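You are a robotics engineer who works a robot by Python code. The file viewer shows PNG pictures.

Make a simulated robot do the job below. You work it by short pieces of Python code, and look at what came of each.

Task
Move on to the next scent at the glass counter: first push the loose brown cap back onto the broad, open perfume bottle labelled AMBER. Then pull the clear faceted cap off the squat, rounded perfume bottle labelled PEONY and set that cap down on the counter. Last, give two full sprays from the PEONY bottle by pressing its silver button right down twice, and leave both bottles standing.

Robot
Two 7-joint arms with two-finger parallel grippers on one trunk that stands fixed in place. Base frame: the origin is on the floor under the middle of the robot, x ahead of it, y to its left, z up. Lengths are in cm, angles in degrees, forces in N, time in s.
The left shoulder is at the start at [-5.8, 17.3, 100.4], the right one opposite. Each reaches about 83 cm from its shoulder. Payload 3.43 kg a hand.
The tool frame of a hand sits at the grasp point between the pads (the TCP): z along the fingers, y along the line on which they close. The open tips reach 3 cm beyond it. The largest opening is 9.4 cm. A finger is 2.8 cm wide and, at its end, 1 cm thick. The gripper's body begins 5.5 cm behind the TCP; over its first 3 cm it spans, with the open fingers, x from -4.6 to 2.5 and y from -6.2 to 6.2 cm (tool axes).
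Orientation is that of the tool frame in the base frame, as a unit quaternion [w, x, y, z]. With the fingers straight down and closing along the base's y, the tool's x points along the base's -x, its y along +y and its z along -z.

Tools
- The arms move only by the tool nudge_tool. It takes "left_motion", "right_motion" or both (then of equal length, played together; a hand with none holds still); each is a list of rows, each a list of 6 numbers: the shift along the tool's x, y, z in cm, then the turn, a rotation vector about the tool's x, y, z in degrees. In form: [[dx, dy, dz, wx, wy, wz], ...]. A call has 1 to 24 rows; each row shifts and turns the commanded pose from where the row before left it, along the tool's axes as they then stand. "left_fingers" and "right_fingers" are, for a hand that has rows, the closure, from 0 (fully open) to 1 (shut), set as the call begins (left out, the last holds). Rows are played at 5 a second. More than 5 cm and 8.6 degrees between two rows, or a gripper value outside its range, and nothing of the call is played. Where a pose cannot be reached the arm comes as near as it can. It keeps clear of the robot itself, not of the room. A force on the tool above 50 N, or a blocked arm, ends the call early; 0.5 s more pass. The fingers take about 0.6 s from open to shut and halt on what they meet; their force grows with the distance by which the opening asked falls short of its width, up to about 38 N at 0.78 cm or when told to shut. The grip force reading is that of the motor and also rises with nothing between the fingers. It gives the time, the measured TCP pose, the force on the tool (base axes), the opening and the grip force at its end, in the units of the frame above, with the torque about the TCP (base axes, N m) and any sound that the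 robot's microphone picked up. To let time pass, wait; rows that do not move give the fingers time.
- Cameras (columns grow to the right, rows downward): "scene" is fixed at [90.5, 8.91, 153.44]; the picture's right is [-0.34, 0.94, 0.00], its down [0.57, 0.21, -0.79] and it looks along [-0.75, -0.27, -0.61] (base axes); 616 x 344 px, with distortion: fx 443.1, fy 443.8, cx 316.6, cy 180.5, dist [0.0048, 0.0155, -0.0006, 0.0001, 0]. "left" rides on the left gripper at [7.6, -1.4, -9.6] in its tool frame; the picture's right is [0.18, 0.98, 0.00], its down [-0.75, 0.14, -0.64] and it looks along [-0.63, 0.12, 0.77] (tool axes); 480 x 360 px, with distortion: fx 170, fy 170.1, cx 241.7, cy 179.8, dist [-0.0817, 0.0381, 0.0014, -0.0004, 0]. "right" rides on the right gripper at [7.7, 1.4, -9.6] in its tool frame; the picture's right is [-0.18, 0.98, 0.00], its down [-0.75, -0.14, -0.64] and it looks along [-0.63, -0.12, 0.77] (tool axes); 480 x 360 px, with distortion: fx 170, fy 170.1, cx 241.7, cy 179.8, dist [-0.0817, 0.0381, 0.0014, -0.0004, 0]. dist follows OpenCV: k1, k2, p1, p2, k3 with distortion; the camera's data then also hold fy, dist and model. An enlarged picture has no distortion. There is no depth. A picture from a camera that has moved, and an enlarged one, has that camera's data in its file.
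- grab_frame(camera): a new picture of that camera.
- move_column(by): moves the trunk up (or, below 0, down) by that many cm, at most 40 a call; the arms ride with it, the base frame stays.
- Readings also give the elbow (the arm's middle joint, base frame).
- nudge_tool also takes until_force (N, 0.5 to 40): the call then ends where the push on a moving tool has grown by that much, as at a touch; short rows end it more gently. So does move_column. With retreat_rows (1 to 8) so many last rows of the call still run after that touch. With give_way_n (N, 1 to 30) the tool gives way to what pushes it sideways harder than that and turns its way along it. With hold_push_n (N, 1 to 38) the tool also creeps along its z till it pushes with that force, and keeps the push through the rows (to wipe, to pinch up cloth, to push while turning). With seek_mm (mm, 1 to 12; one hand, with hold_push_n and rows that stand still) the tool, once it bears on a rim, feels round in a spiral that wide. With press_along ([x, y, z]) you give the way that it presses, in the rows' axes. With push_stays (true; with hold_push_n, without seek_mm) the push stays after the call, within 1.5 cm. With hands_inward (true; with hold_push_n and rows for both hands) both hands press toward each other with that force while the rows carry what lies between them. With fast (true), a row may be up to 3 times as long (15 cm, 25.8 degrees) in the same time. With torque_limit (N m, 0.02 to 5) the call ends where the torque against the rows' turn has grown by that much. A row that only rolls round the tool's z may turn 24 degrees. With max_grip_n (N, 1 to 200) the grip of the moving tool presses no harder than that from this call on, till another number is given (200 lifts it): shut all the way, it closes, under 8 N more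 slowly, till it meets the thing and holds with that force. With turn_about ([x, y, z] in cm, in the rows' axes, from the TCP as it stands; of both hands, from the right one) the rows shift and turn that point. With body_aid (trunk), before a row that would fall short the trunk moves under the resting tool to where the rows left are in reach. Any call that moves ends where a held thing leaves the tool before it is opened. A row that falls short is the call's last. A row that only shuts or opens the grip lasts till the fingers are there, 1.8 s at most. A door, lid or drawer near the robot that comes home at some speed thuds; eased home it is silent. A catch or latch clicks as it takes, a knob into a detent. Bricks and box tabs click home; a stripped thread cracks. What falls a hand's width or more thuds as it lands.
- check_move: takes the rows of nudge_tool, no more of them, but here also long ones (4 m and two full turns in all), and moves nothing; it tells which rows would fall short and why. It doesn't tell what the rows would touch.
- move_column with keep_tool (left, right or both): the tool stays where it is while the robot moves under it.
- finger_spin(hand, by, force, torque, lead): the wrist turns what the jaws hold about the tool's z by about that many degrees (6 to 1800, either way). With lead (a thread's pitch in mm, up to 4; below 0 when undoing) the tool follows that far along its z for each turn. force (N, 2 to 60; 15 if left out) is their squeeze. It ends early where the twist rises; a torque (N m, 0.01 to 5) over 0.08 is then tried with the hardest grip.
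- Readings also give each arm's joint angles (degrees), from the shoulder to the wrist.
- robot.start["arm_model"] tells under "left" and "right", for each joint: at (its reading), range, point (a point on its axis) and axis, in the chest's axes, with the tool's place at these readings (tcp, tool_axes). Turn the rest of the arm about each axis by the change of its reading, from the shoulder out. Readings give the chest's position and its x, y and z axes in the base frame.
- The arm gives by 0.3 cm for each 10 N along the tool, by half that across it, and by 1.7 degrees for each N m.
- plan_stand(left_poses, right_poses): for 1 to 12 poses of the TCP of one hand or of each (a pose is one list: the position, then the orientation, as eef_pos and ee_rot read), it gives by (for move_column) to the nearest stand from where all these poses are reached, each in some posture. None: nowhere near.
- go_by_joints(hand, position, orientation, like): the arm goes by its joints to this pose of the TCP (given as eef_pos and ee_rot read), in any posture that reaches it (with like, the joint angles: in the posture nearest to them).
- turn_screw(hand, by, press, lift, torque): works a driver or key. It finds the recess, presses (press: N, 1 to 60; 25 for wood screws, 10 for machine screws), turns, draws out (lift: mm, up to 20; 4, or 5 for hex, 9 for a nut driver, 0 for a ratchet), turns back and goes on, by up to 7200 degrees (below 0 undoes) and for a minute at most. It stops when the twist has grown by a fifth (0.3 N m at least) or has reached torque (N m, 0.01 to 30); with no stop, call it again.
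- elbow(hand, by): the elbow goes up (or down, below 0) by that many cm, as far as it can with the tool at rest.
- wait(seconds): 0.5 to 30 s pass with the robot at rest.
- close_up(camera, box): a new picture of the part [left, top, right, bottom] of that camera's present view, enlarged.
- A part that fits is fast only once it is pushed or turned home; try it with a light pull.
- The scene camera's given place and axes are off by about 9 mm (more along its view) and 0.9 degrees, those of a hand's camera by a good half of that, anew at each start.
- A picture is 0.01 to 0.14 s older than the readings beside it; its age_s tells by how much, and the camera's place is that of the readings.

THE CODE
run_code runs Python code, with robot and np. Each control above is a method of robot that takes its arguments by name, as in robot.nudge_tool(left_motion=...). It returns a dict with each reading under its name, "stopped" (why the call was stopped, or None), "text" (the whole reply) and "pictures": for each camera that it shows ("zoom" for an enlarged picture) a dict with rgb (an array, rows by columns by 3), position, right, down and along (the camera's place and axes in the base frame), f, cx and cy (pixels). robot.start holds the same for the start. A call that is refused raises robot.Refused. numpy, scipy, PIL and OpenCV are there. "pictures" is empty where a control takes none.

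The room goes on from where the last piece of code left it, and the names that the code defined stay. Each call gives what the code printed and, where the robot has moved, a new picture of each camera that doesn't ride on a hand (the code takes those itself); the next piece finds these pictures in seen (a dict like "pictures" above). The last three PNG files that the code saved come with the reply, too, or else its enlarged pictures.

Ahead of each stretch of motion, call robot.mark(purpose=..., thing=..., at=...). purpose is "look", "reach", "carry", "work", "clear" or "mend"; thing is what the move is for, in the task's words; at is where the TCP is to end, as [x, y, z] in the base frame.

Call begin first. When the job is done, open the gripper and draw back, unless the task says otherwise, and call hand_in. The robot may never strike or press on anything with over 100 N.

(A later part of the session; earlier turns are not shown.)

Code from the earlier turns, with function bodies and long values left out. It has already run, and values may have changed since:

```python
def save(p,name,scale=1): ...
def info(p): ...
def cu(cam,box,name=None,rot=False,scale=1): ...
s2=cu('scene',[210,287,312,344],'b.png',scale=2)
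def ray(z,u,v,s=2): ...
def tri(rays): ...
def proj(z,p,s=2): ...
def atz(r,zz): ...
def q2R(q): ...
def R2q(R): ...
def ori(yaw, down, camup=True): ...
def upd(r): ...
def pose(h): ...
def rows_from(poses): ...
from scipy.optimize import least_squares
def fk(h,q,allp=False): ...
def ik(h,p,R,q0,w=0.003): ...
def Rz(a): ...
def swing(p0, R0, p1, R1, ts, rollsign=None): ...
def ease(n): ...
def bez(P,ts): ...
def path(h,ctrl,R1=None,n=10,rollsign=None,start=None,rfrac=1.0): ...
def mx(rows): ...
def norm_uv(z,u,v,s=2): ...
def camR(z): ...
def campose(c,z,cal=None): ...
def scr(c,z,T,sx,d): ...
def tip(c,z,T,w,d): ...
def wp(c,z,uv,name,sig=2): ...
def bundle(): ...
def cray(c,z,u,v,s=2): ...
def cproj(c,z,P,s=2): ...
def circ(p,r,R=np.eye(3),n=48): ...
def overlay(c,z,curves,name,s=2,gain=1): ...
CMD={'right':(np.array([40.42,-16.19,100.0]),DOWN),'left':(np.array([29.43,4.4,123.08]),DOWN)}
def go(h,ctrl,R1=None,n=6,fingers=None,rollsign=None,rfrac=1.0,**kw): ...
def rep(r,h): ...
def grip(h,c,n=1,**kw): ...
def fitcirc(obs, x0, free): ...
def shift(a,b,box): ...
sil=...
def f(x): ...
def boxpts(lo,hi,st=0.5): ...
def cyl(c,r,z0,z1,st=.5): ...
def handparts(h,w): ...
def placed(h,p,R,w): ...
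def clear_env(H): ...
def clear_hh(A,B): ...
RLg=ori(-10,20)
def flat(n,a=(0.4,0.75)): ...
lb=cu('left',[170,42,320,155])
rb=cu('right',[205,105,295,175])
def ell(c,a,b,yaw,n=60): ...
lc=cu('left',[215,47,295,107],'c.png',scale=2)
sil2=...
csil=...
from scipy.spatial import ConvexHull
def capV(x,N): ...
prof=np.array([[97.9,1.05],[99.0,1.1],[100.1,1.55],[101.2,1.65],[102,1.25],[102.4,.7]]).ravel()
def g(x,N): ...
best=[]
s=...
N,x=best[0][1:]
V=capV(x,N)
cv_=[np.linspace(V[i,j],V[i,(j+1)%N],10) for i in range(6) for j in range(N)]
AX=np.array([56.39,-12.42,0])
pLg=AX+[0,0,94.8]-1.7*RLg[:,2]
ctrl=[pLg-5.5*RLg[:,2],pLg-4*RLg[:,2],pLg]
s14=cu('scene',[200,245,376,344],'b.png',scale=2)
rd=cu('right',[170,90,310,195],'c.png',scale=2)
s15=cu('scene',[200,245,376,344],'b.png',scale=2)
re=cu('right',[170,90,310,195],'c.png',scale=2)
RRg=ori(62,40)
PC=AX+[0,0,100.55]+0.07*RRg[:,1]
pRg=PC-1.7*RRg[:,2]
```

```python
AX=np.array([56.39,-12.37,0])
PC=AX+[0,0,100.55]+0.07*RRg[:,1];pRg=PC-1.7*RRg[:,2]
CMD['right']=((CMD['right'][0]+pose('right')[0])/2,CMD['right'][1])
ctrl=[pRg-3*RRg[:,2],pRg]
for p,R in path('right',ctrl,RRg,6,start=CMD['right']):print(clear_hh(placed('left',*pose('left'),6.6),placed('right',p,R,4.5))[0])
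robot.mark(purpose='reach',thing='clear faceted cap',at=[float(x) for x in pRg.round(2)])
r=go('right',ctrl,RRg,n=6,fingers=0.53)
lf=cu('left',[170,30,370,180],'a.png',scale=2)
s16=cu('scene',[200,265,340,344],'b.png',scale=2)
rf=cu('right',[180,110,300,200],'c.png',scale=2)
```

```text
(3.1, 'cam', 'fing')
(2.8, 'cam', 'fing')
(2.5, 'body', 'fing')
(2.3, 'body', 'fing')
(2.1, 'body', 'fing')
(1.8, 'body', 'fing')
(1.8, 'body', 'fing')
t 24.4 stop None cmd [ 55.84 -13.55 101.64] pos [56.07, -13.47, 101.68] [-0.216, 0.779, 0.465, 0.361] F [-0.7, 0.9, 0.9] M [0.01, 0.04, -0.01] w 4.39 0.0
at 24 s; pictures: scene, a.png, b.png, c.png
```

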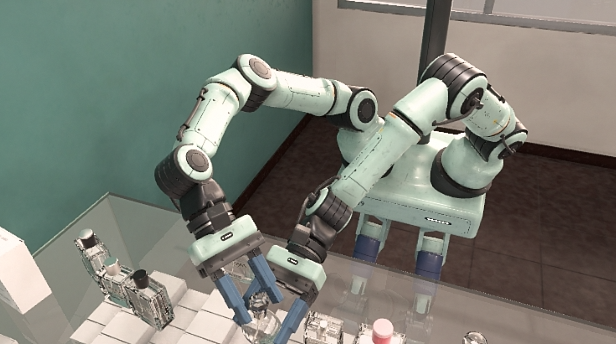

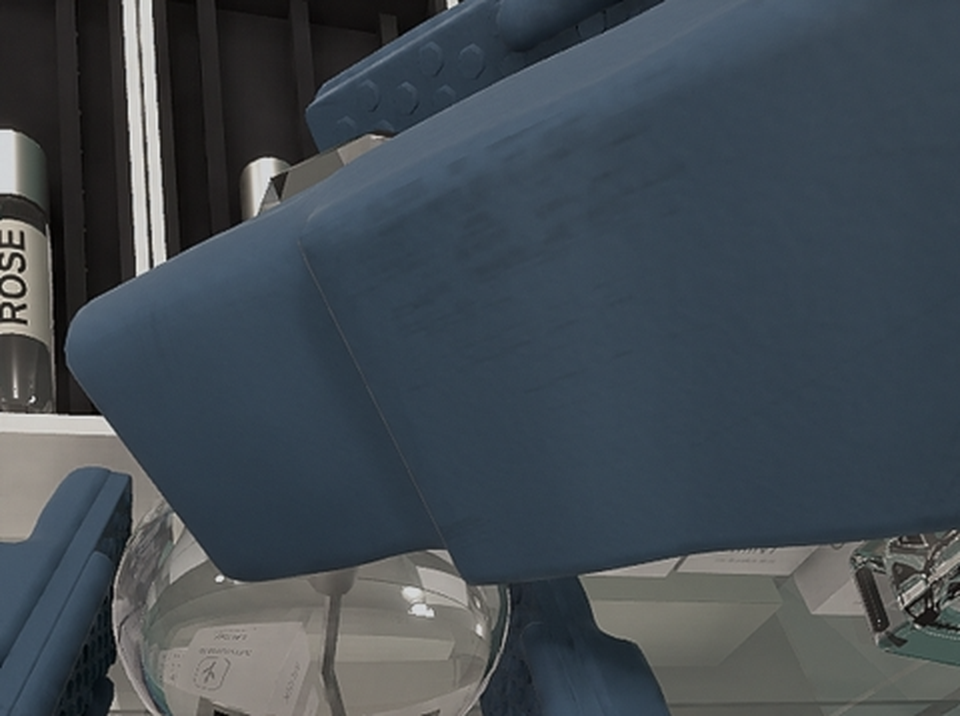

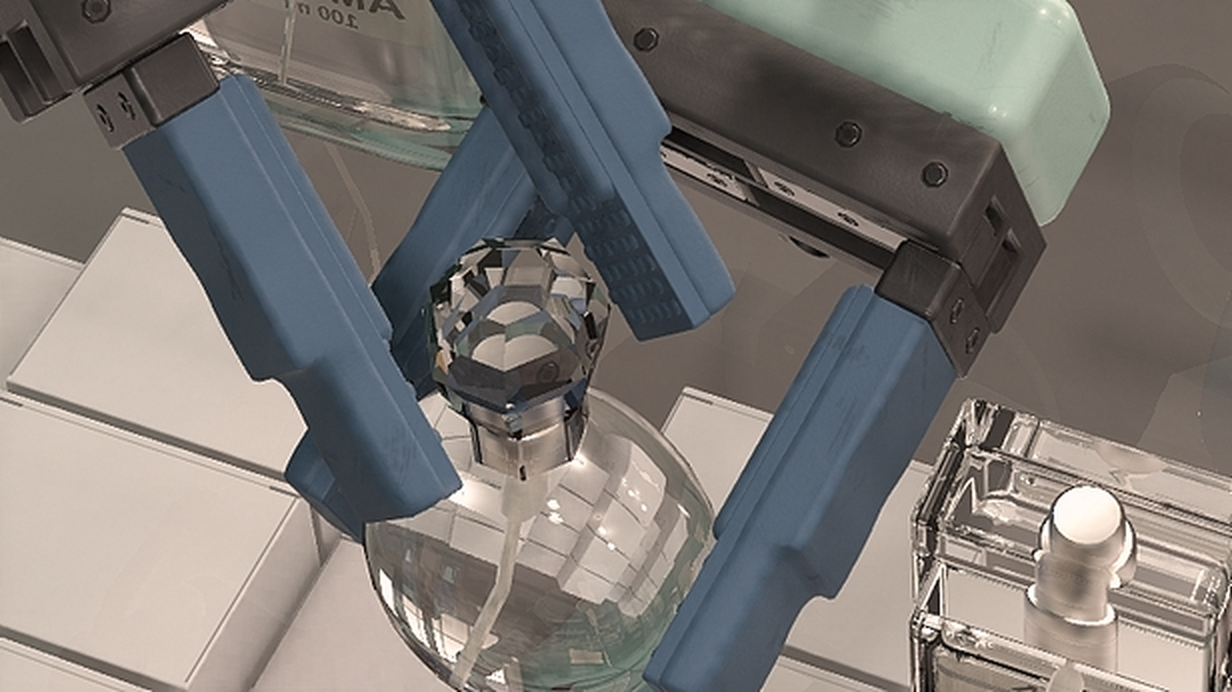

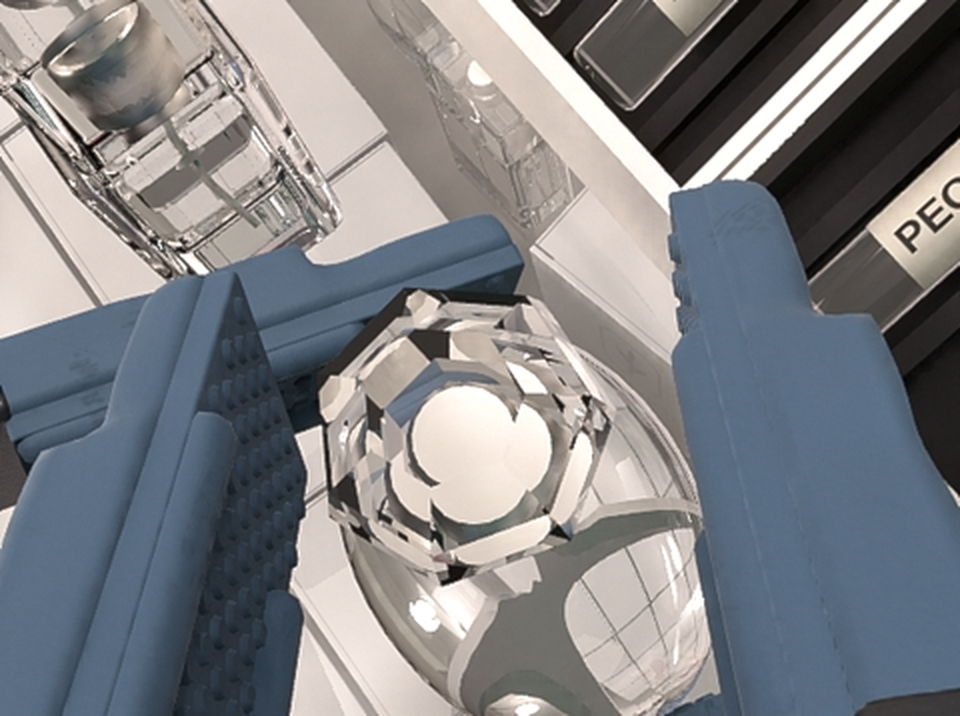

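```python
p,R=pose('right')
T=[R.T@(atz(cray('right',rf,*uv),100.6)-p) for uv in ((319,375),(330,515),(615,417))];print(np.round(T,2))
dy=((T[0][1]+T[1][1])/2+T[2][1])/2;print(dy)
dy=float(np.clip(dy,-.3,0))
robot.mark(purpose='reach',thing='clear faceted cap',at=[float(x) for x in (p+dy*R[:,1]).round(2)])
r=upd(robot.nudge_tool(right_motion=[[0,dy,0,0,0,0]]+[[0]*6]*4,right_fingers=1.0,max_grip_n=32));rep(r,'right');rep(r,'left')
s17=cu('scene',[200,265,340,344],'b.png',scale=2)
rg=cu('right',[180,110,300,200],'c.png',scale=2)
PG=pose('right')
```

```text
[[ 0.52 -1.62  2.29]
 [-0.45 -1.66  1.14]
 [-0.09  1.36  1.56]]
-0.141762149227584
t 25.4 stop None cmd [ 55.84 -13.55 101.64] pos [55.83, -13.5, 101.75] [-0.215, 0.778, 0.465, 0.365] F [0.3, -0.2, -0.8] M [-0.02, 0.06, 0.03] w 2.94 30.0
t 25.4 stop None cmd [ 54.82 -12.14  95.38] pos [54.85, -12.22, 95.31] [0.051, 0.815, -0.07, 0.573] F [-0.3, 0.2, 0.4] M [0.01, -0.05, -0.01] w 6.56 28.0
at 25 s; pictures: scene, b.png, c.png
```

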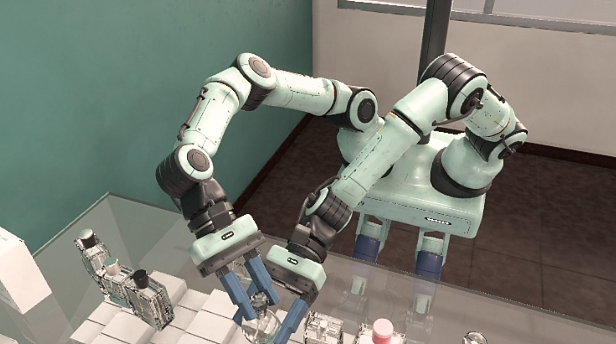

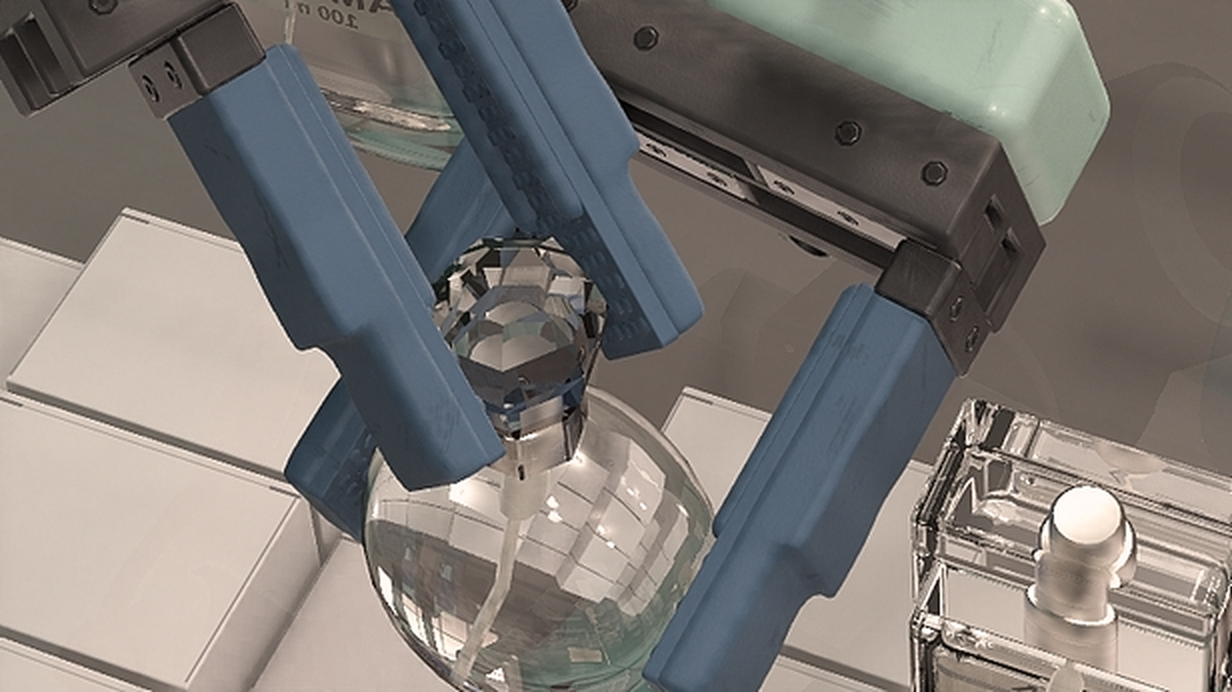

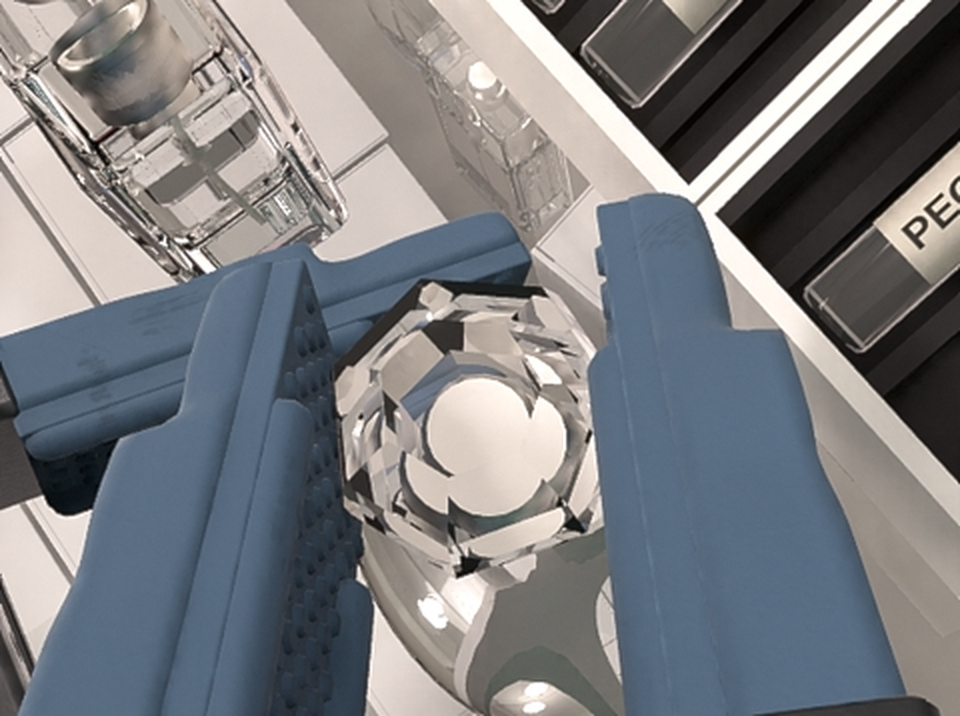

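```python
def wrows(R,ds): return [[float(x) for x in R.T@np.array(d,float)]+[0,0,0] for d in ds]
dz=[.15,.25,.3,.35,.4,.5,.65,.65,.45]
robot.mark(purpose='work',thing='clear faceted cap',at=[55.85,-13.5,105.4])
r=upd(robot.nudge_tool(right_motion=wrows(RRg,[[0,0,d] for d in dz]),left_motion=wrows(RLg,[[0,0,-.08]]*2+[[0,0,0]]*7)))
CMD['right']=(PG[0]+[0,0,sum(dz)],RRg);rep(r,'right');rep(r,'left')
lg=cu('left',[170,20,370,170],'a.png',scale=2)
s18=cu('scene',[200,265,340,344],'b.png',scale=2)
rh=cu('right',[180,110,300,200],'c.png',scale=2)
```

```text
t 27.6 stop None cmd [ 55.83 -13.5  105.45] pos [55.66, -13.41, 105.24] [-0.215, 0.778, 0.465, 0.365] F [0.3, 0.3, -0.2] M [0.02, -0.01, 0.0] w 2.94 29.9
    heard: pop
t 27.6 stop None cmd [ 54.82 -12.14  95.38] pos [54.85, -12.17, 95.3] [0.051, 0.815, -0.07, 0.573] F [-0.6, -1.5, 2.9] M [-0.01, 0.0, 0.0] w 6.56 28.2
    heard: pop
at 28 s; pictures: scene, a.png, b.png, c.png
```

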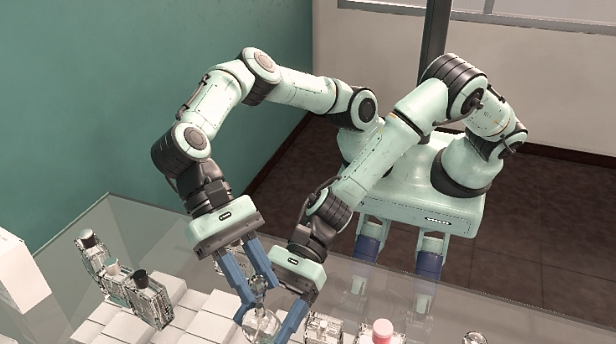

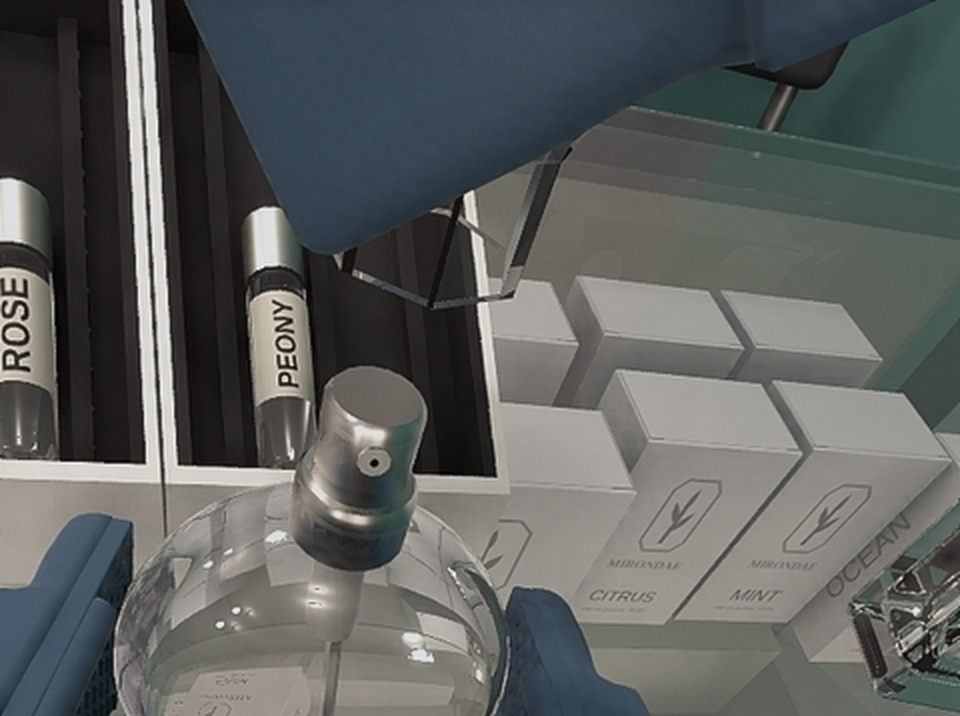

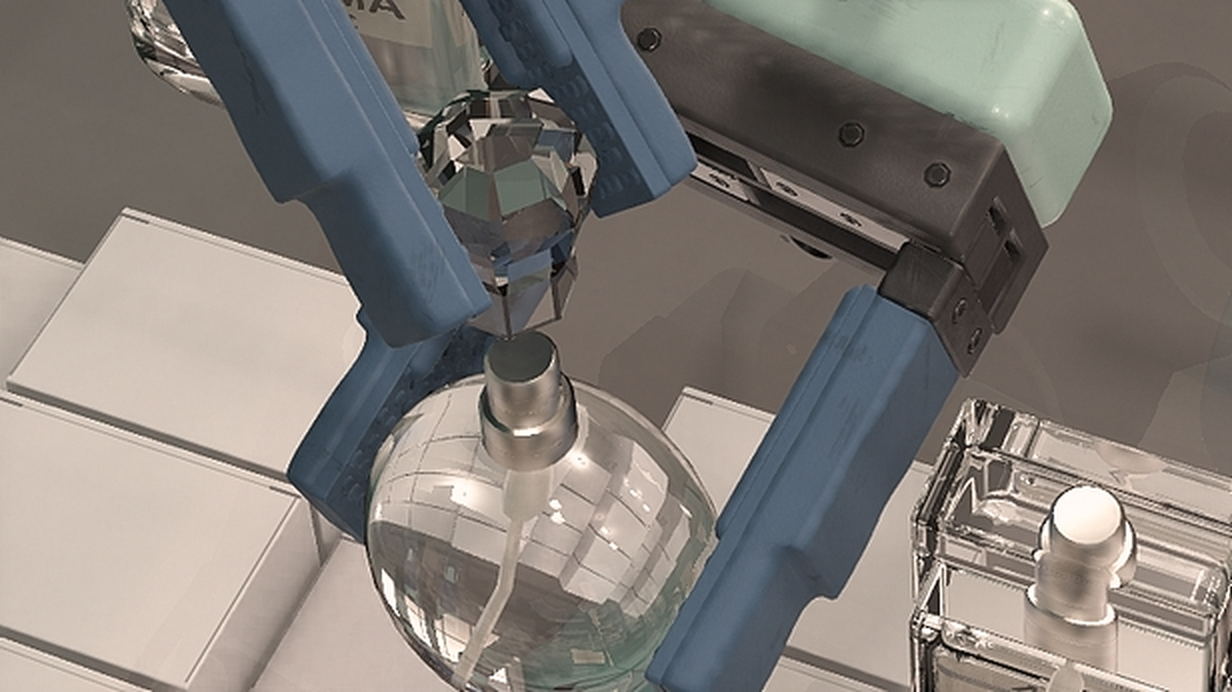

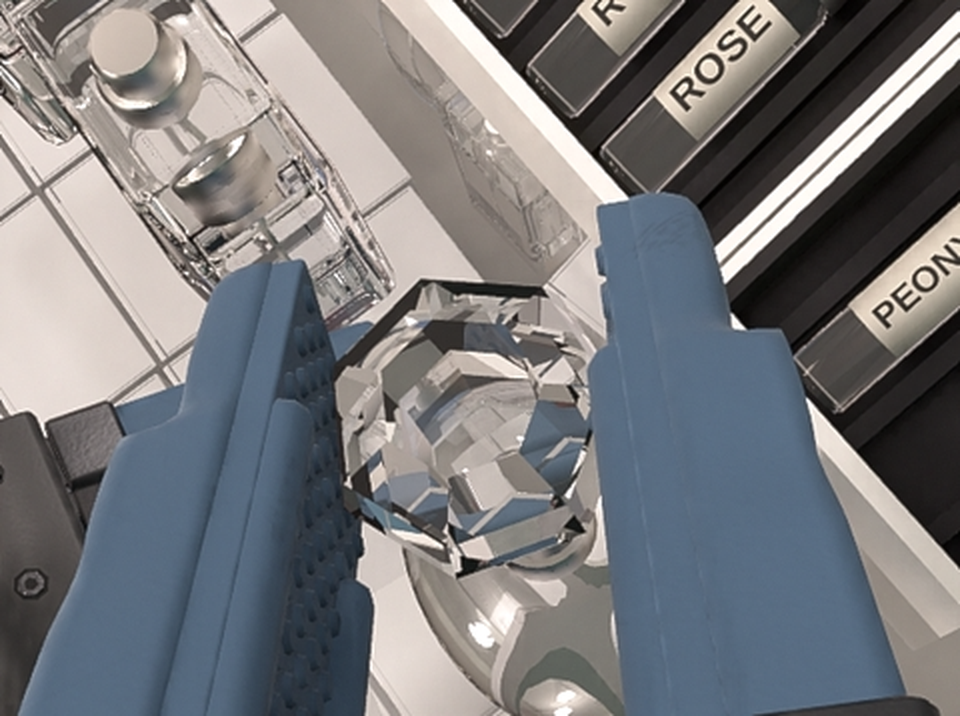

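```python
BT,e=tri([cray('left',lg,375,397),cray('scene',s18,521,357)]);print('button',BT,e)
for x,y,yaw in ((51,-30,62),(50,-31,62),(49.5,-32,62),(49,-33,62),(48.5,-33,55),(49,-33,50)):
    R=ori(yaw,40);p=np.array([x,y,95.1]);print(x,y,yaw,clear_env(placed('right',p,R,4.6)))
pD=np.array([49.5,-32,95.1])
CMD['right']=((CMD['right'][0]+pose('right')[0])/2,RRg)
ctrl=[[56,-17,109],[50,-32,112],pD+[0,0,8],pD+[0,0,1.0]]
PP=path('right',ctrl,RRg,12,start=CMD['right'])
for p,R in PP:print(p.round(1),clear_env(placed('right',p,R,3)),clear_hh(placed('left',*pose('left'),6.6),placed('right',p,R,3))[0])
print(robot.check_move(right_motion=rows_from(PP+[(pD-[0,0,.5],RRg)]))['text'])
s19=cu('scene',[40,190,300,344]);overlay('scene',s19,[circ([50.1,-30.9,91.5],1.6)],'a.png')
```

```text
button [ 56.39 -12.3  100.01] [0.05, 0.05]
51 -30 62 {'amber': (1.0, 'fing'), 'cedar': (1.9, 'fing'), 'ocean': (0.8, 'body'), 'vetiver': (2.8, 'body'), 'counter': (0.6, 'fing')}
50 -31 62 {'amber': (1.1, 'fing'), 'cedar': (2.7, 'fing'), 'ocean': (1.6, 'body'), 'vetiver': (3.3, 'body'), 'counter': (0.6, 'fing')}
49.5 -32 62 {'amber': (1.2, 'fing'), 'cedar': (3.0, 'fing'), 'ocean': (2.1, 'body'), 'vetiver': (3.2, 'body'), 'counter': (0.6, 'fing')}
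49 -33 62 {'amber': (1.8, 'fing'), 'cedar': (3.3, 'fing'), 'ocean': (2.3, 'fing'), 'vetiver': (3.2, 'body'), 'counter': (0.6, 'fing')}
48.5 -33 55 {'amber': (1.7, 'fing'), 'cedar': (3.6, 'fing'), 'ocean': (2.6, 'fing'), 'counter': (0.6, 'fing')}
49 -33 50 {'amber': (2.1, 'fing'), 'cedar': (2.9, 'fing'), 'ocean': (2.1, 'fing'), 'counter': (0.6, 'fing')}
[ 55.7 -13.5 105.3] {} (3.1, 'cam', 'fing')
[ 55.7 -14.3 106.1] {} (3.5, 'cam', 'fing')
[ 55.4 -15.9 106.9] {} (4.0, 'cam', 'fing')
[ 54.9 -18.  107.7] {} (5.0, 'cam', 'fing')
[ 54.1 -20.6 108.3] {} (6.2, 'cam', 'fing')
[ 53.1 -23.5 108.4] {} (7.7, 'body', 'fing')
[ 51.9 -26.5 107.9] {} (9.4, 'body', 'fing')
[ 50.9 -29.1 106.3] {} (10.6, 'body', 'fing')
[ 50.1 -30.9 103.9] {'amber': (2.5, 'fing'), 'ocean': (3.9, 'fing')} (11.1, 'body', 'fing')
[ 49.7 -31.7 101.3] {'amber': (2.0, 'fing'), 'cedar': (3.8, 'fing'), 'ocean': (3.1, 'fing'), 'vetiver': (3.2, 'body')} (11.4, 'body', 'fing')
[ 49.6 -31.9  99. ] {'amber': (2.0, 'fing'), 'cedar': (3.7, 'fing'), 'ocean': (3.1, 'fing'), 'vetiver': (3.2, 'body')} (11.6, 'fing', 'fing')
[ 49.5 -32.   97.3] {'amber': (1.9, 'fing'), 'cedar': (3.8, 'fing'), 'ocean': (2.8, 'body'), 'vetiver': (3.2, 'body'), 'counter': (2.8, 'fing')} (11.7, 'fing', 'fing')
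[ 49.5 -32.   96.1] {'amber': (2.0, 'fing'), 'cedar': (3.8, 'fing'), 'ocean': (2.4, 'body'), 'vetiver': (3.2, 'body'), 'counter': (1.6, 'fing')} (11.7, 'fing', 'fing')
every row is in reach
at 28 s; pictures: scene, a.png
```

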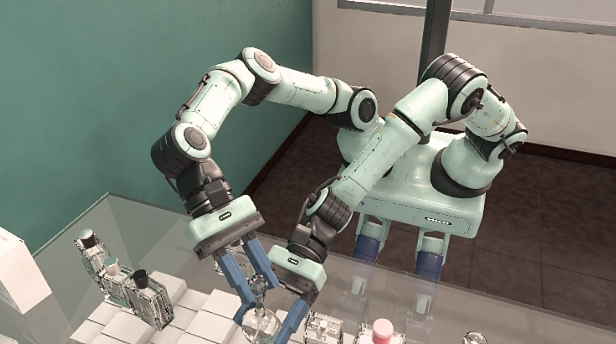

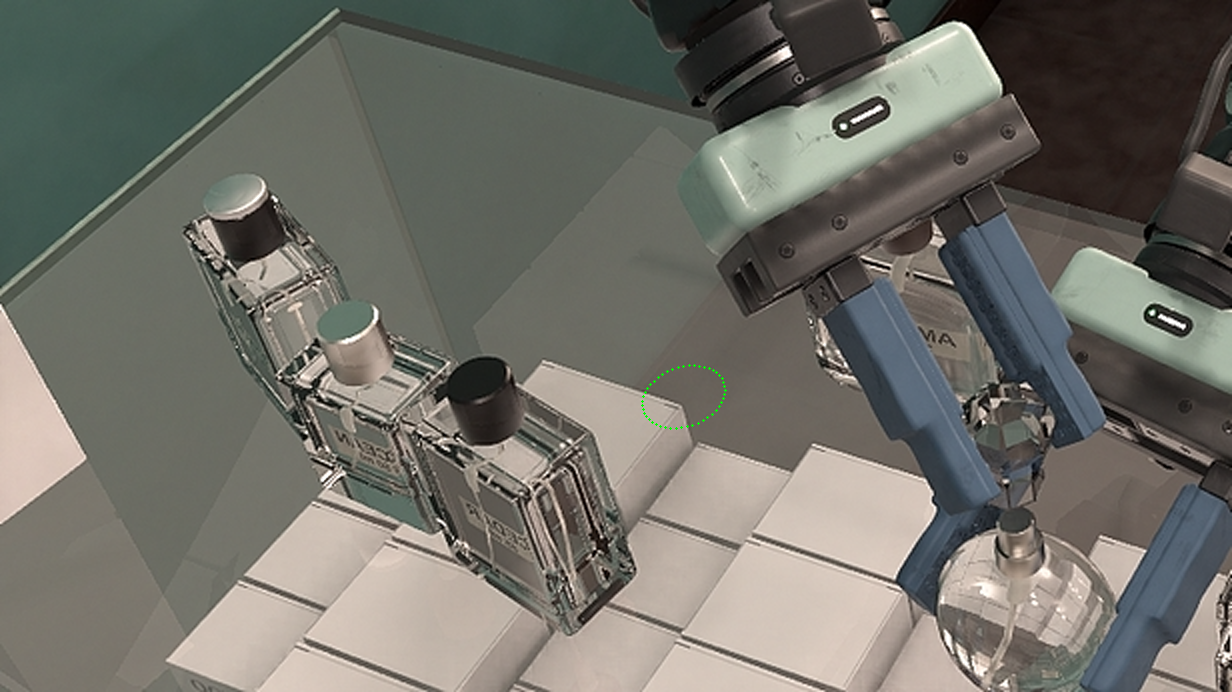

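```python
pD=np.array([48.6,-33.6,95.1]);RD=ori(55,40)
ctrl=[[56,-17,108.5],[49,-34,111],pD+[0,0,7],pD+[0,0,0.8]]
PP=path('right',ctrl,RD,12,start=CMD['right'])
print([min([v[0] for k,v in clear_env(placed('right',p,R,3)).items() if k!='counter']+[4]) for p,R in PP],clear_env(placed('right',pD,RD,4.6)))
ck=robot.check_move(right_motion=rows_from(PP+[(pD-[0,0,.5],RD)]))['text'];print(ck,mx(rows_from(PP)))
if ck.startswith('every row'):
    robot.mark(purpose='carry',thing='clear faceted cap',at=[float(x) for x in pD])
    r=go('right',ctrl,RD,n=12)
    if not r['stopped']: r=go('right',[pD-[0,0,.3]],n=7,until_force=2.5)
    s20=cu('scene',[130,225,232,282],'b.png',scale=2)
    ri=cu('right',[180,110,300,200],'c.png',scale=2)
```

```text
[4, 4, 4, 4, 4, 4, 4, 4.0, 3.1, 2.8, 2.9, 2.9, 2.9] {'amber': (2.3, 'fing'), 'cedar': (3.3, 'fing'), 'ocean': (2.3, 'fing'), 'vetiver': (3.8, 'body'), 'counter': (0.6, 'fing')}
every row is in reach (np.float64(3.35), np.float64(0.79))
t 30.4 stop None cmd [ 48.6 -33.6  95.9] pos [48.36, -33.49, 95.87] [-0.196, 0.805, 0.418, 0.373] F [-0.6, -0.4, 0.0] M [0.0, -0.01, -0.03] w 2.94 29.4
t 32.3 stop stopped in row 7 (right hand): the force on the tool changed by as much as was asked; the commanded pose now lies on the row's line, as far along as the tool got cmd [ 48.52 -33.5   95.16] pos [48.52, -33.5, 95.16] [-0.196, 0.805, 0.418, 0.373] F [1.0, 0.6, 0.2] M [-0.02, -0.04, 0.04] w 2.94 29.4
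    stopped in row 7 (right hand): the force on the tool changed by as much as was asked; the commanded pose now lies on the row's line, as far along as the tool got
at 32 s; pictures: scene, b.png, c.png
```

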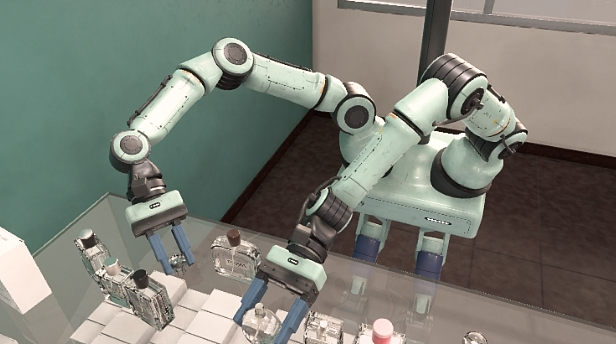

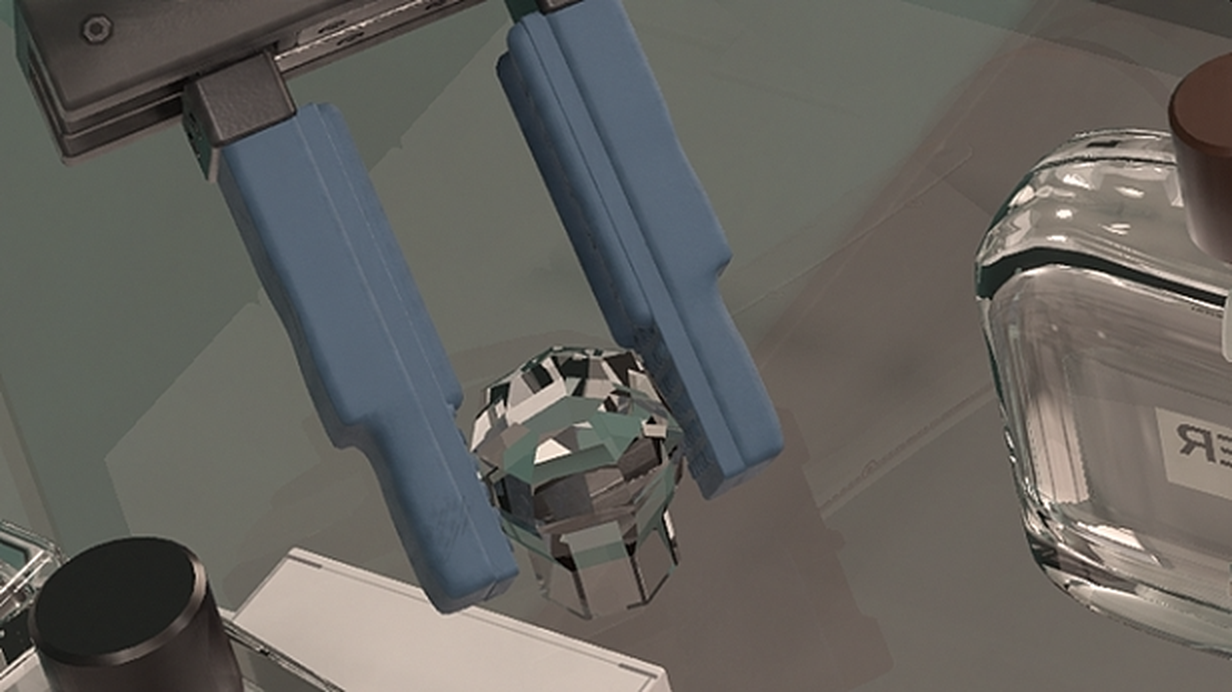

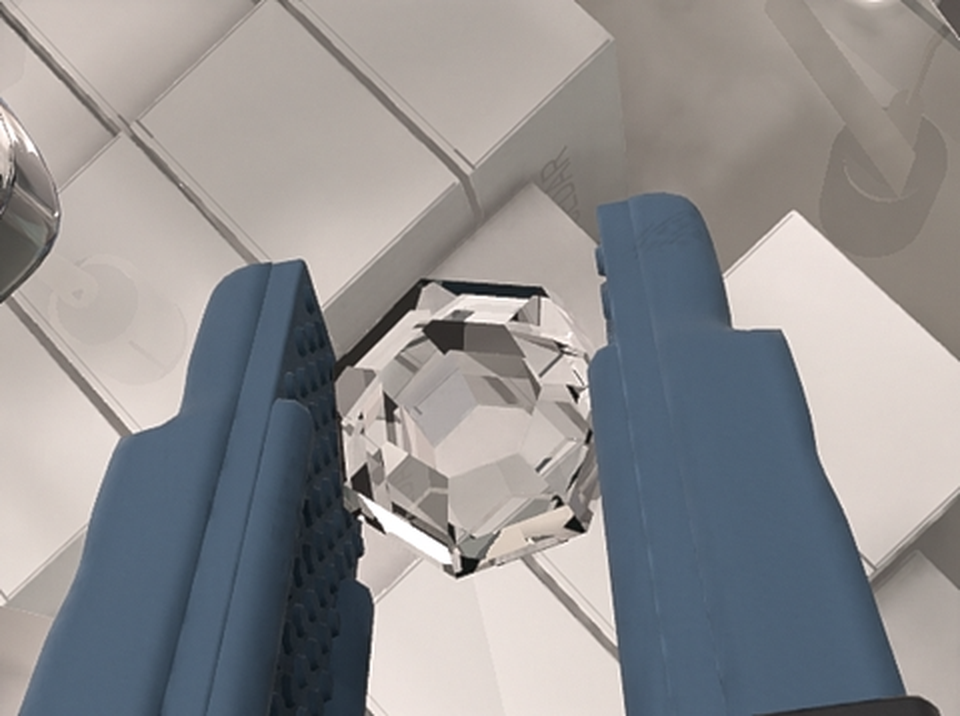

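```python
robot.mark(purpose='clear',thing='clear faceted cap',at=[48.6,-33.5,100.5])
r=grip('right',0.51)
r=go('right',[[48.6,-33.5,100.5]],n=4)
s21=cu('scene',[130,225,232,282],'b.png',scale=2)
RB=ori(60,40);EDGE=np.array([-1.33,0,2.98])
pB=BT-RB@EDGE;print(pB)
ctrl=[[48.8,-33,108],[54,-18,110],pB+[0,0,3],pB+[0,0,0.8]]
PP=path('right',ctrl,RB,11,start=CMD['right'])
for p,R in PP:print(p.round(1),clear_env(placed('right',p,R,3)),clear_hh(placed('left',*pose('left'),6.6),placed('right',p,R,0))[0])
print(clear_hh(placed('left',*pose('left'),6.6),placed('right',pB-[0,0,1],RB,0)),clear_env(placed('right',pB-[0,0,1],RB,0)))
print(robot.check_move(right_motion=rows_from(PP+[(pB-[0,0,2],RB)]))['text'],mx(rows_from(PP)))
```

```text
t 32.8 stop None cmd [ 48.52 -33.5   95.16] pos [48.65, -33.65, 95.29] [-0.196, 0.805, 0.418, 0.373] F [-0.3, 0.7, 0.5] M [-0.04, 0.01, -0.03] w 4.62 0.1
t 34.1 stop None cmd [ 48.6 -33.5 100.5] pos [48.72, -33.57, 100.58] [-0.196, 0.805, 0.418, 0.373] F [-0.5, -0.3, 0.5] M [0.0, -0.01, 0.0] w 4.62 0.0
[ 55.67604754 -13.53660193 102.94434619]
[ 48.6 -33.5 100.5] {'amber': (2.8, 'fing'), 'ocean': (3.3, 'fing'), 'vetiver': (3.9, 'body')} (13.9, 'fing', 'fing')
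[ 48.7 -33.3 101.6] {'amber': (3.0, 'fing'), 'ocean': (3.6, 'fing')} (13.8, 'body', 'fing')
[ 49.  -32.5 103.2] {'amber': (3.1, 'fing'), 'ocean': (3.8, 'fing')} (13.3, 'body', 'fing')
[ 49.5 -30.9 104.8] {'amber': (2.9, 'fing')} (12.2, 'body', 'fing')
[ 50.4 -28.5 106.2] {} (10.8, 'body', 'fing')
[ 51.3 -25.7 107. ] {'amber': (3.8, 'fing')} (9.0, 'body', 'fing')
[ 52.4 -22.7 107.5] {} (7.3, 'body', 'fing')
[ 53.4 -19.8 107.4] {} (6.3, 'body', 'fing')
[ 54.3 -17.2 106.9] {} (5.6, 'cam', 'fing')
[ 55.1 -15.2 106. ] {} (4.8, 'cam', 'body')
[ 55.5 -13.9 104.8] {} (3.4, 'cam', 'body')
[ 55.7 -13.5 103.7] {} (2.7, 'cam', 'body')
[(2.0, 'cam', 'body'), (3.4, 'body', 'body'), (3.5, 'fing', 'fing')] {'amber': (3.3, 'hous')}
every row is in reach (np.float64(3.19), np.float64(0.62))
at 34 s; pictures: scene, b.png
```

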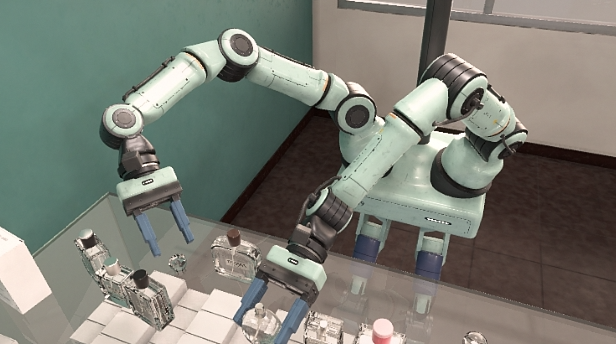

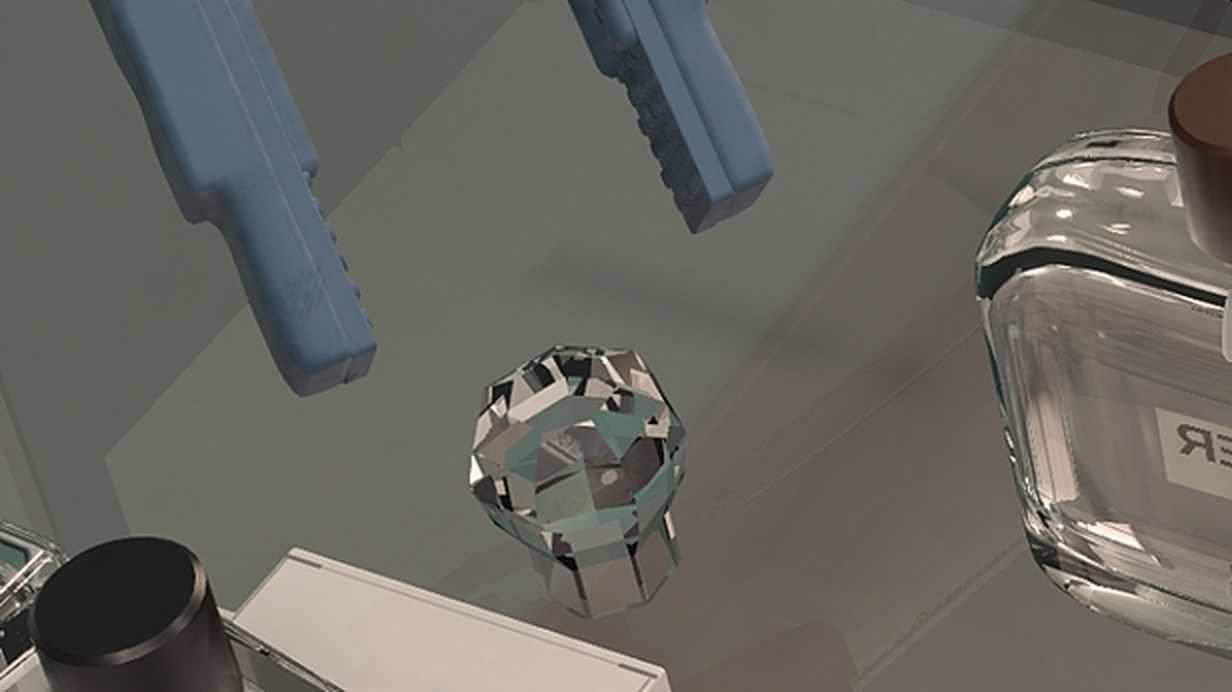

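```python
robot.mark(purpose='reach',thing='silver button of the PEONY bottle',at=[float(x) for x in (pB+[0,0,.8]).round(2)])
CMD['right']=((CMD['right'][0]+pose('right')[0])/2,CMD['right'][1])
r=go('right',ctrl,RB,n=11,fingers=1.0)
lh=cu('left',[200,55,310,137]);s22=cu('scene',[210,280,312,337]);rj=cu('right',[195,120,285,187])
p,R=pose('right');e=p+R@EDGE;print(e,BT)
cv_=[circ(BT,.58),np.linspace(e-R[:,1],e+R[:,1],11),np.linspace(e,[e[0],e[1],BT[2]],8)]
overlay('left',lh,cv_,'a.png');overlay('scene',s22,cv_,'b.png');overlay('right',rj,cv_,'c.png')
```

```text
t 36.7 stop None cmd [ 55.68 -13.54 103.74] pos [55.67, -13.65, 103.86] [-0.212, 0.784, 0.452, 0.368] F [-0.5, 0.2, 0.6] M [-0.02, 0.0, -0.03] w 0.03 0.1
[ 56.3934769  -12.40229562 100.93269493] [ 56.39 -12.3  100.01]
at 37 s; pictures: scene, a.png, b.png, c.png
```

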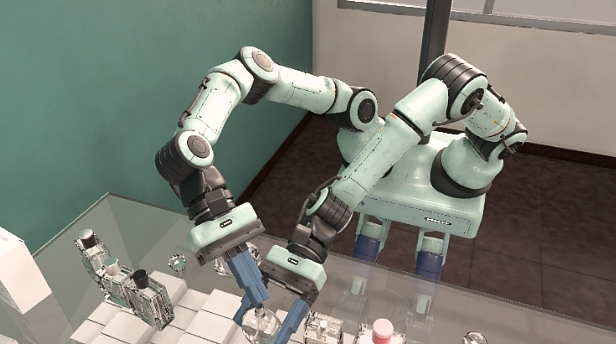

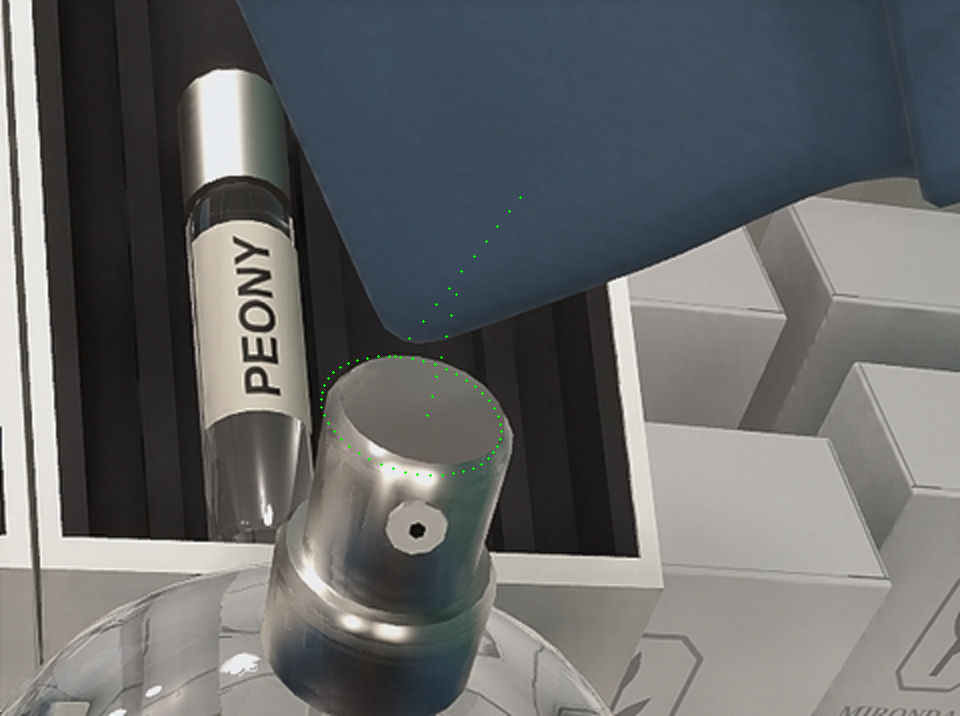

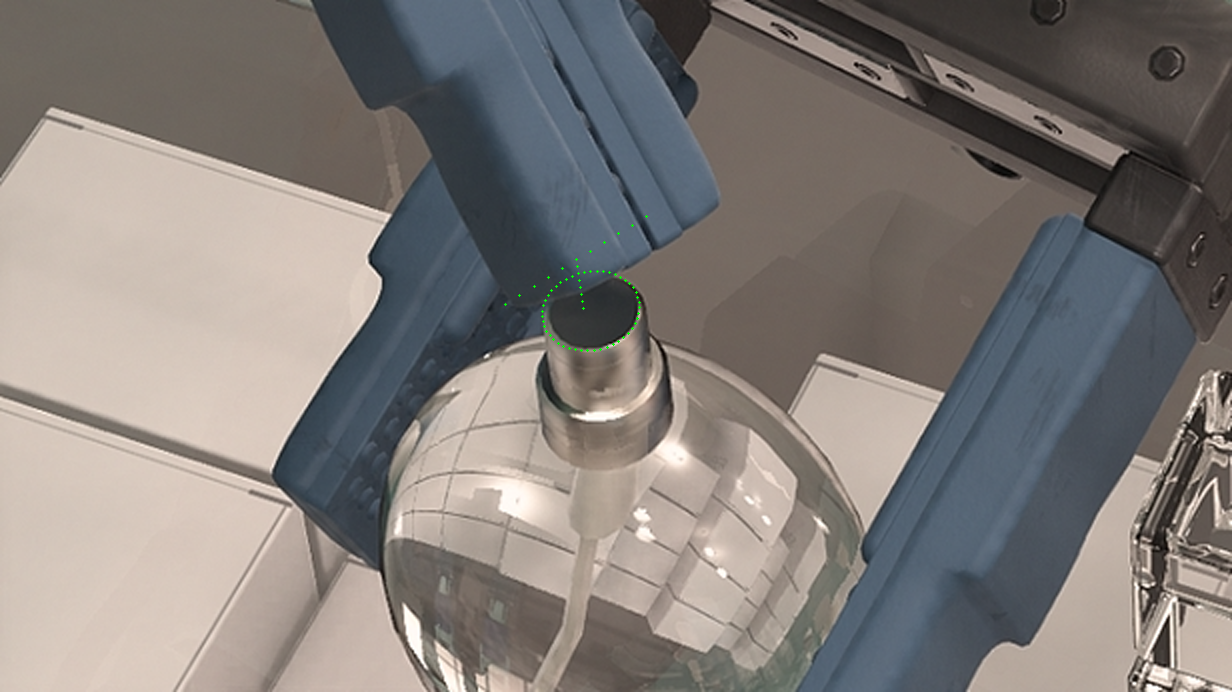

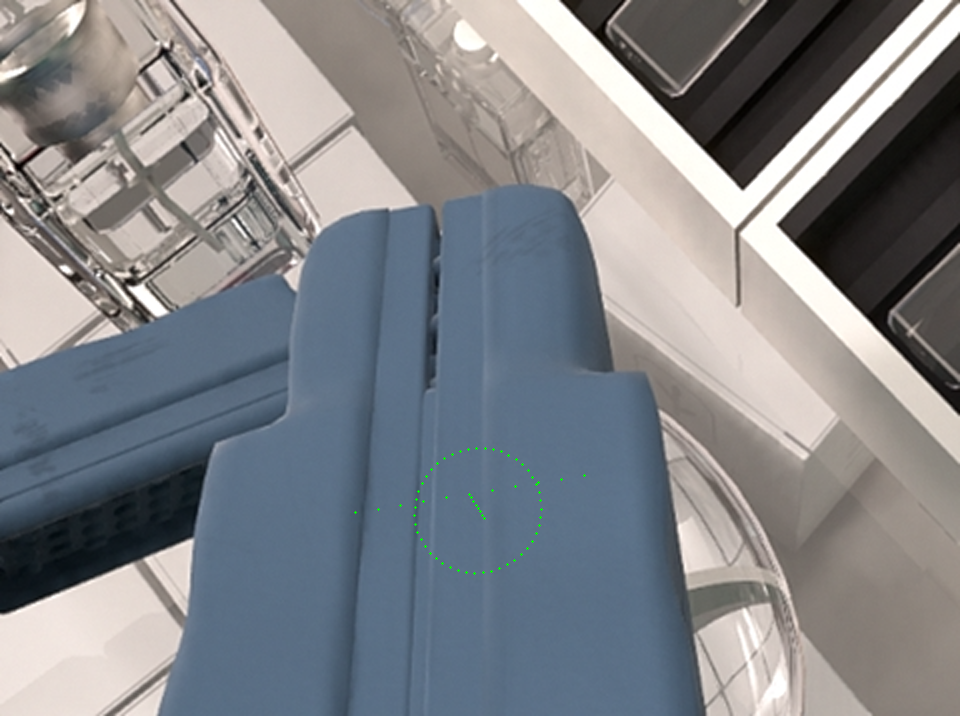

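```python
robot.mark(purpose='work',thing='silver button of the PEONY bottle',at=[float(x) for x in (pB-[0,0,.6]).round(2)])
r=upd(robot.nudge_tool(right_motion=wrows(RB,[[0,.07,-.45]]+[[0,0,-.5]]*4+[[0,0,-.2]]),until_force=30));rep(r,'right');rep(r,'left')
li=cu('left',[200,55,310,137],'a.png',scale=2);s23=cu('scene',[210,280,312,337],'b.png',scale=2)
p,R=pose('right');print(p+R@EDGE)
```

```text
t 38.2 stop None cmd [ 55.68 -13.54 103.74] pos [55.59, -13.39, 102.31] [-0.212, 0.781, 0.45, 0.378] F [-0.4, -0.3, 21.3] M [0.26, -0.17, 0.01] w 0.03 0.0
    heard: click
t 38.2 stop None cmd [ 54.82 -12.14  95.38] pos [54.85, -12.15, 95.29] [0.051, 0.814, -0.07, 0.574] F [3.0, -1.3, -0.7] M [-0.03, 0.03, -0.01] w 6.56 28.7
    heard: click
[ 56.36902721 -12.11145962  99.41038777]
at 38 s; pictures: scene, a.png, b.png
```

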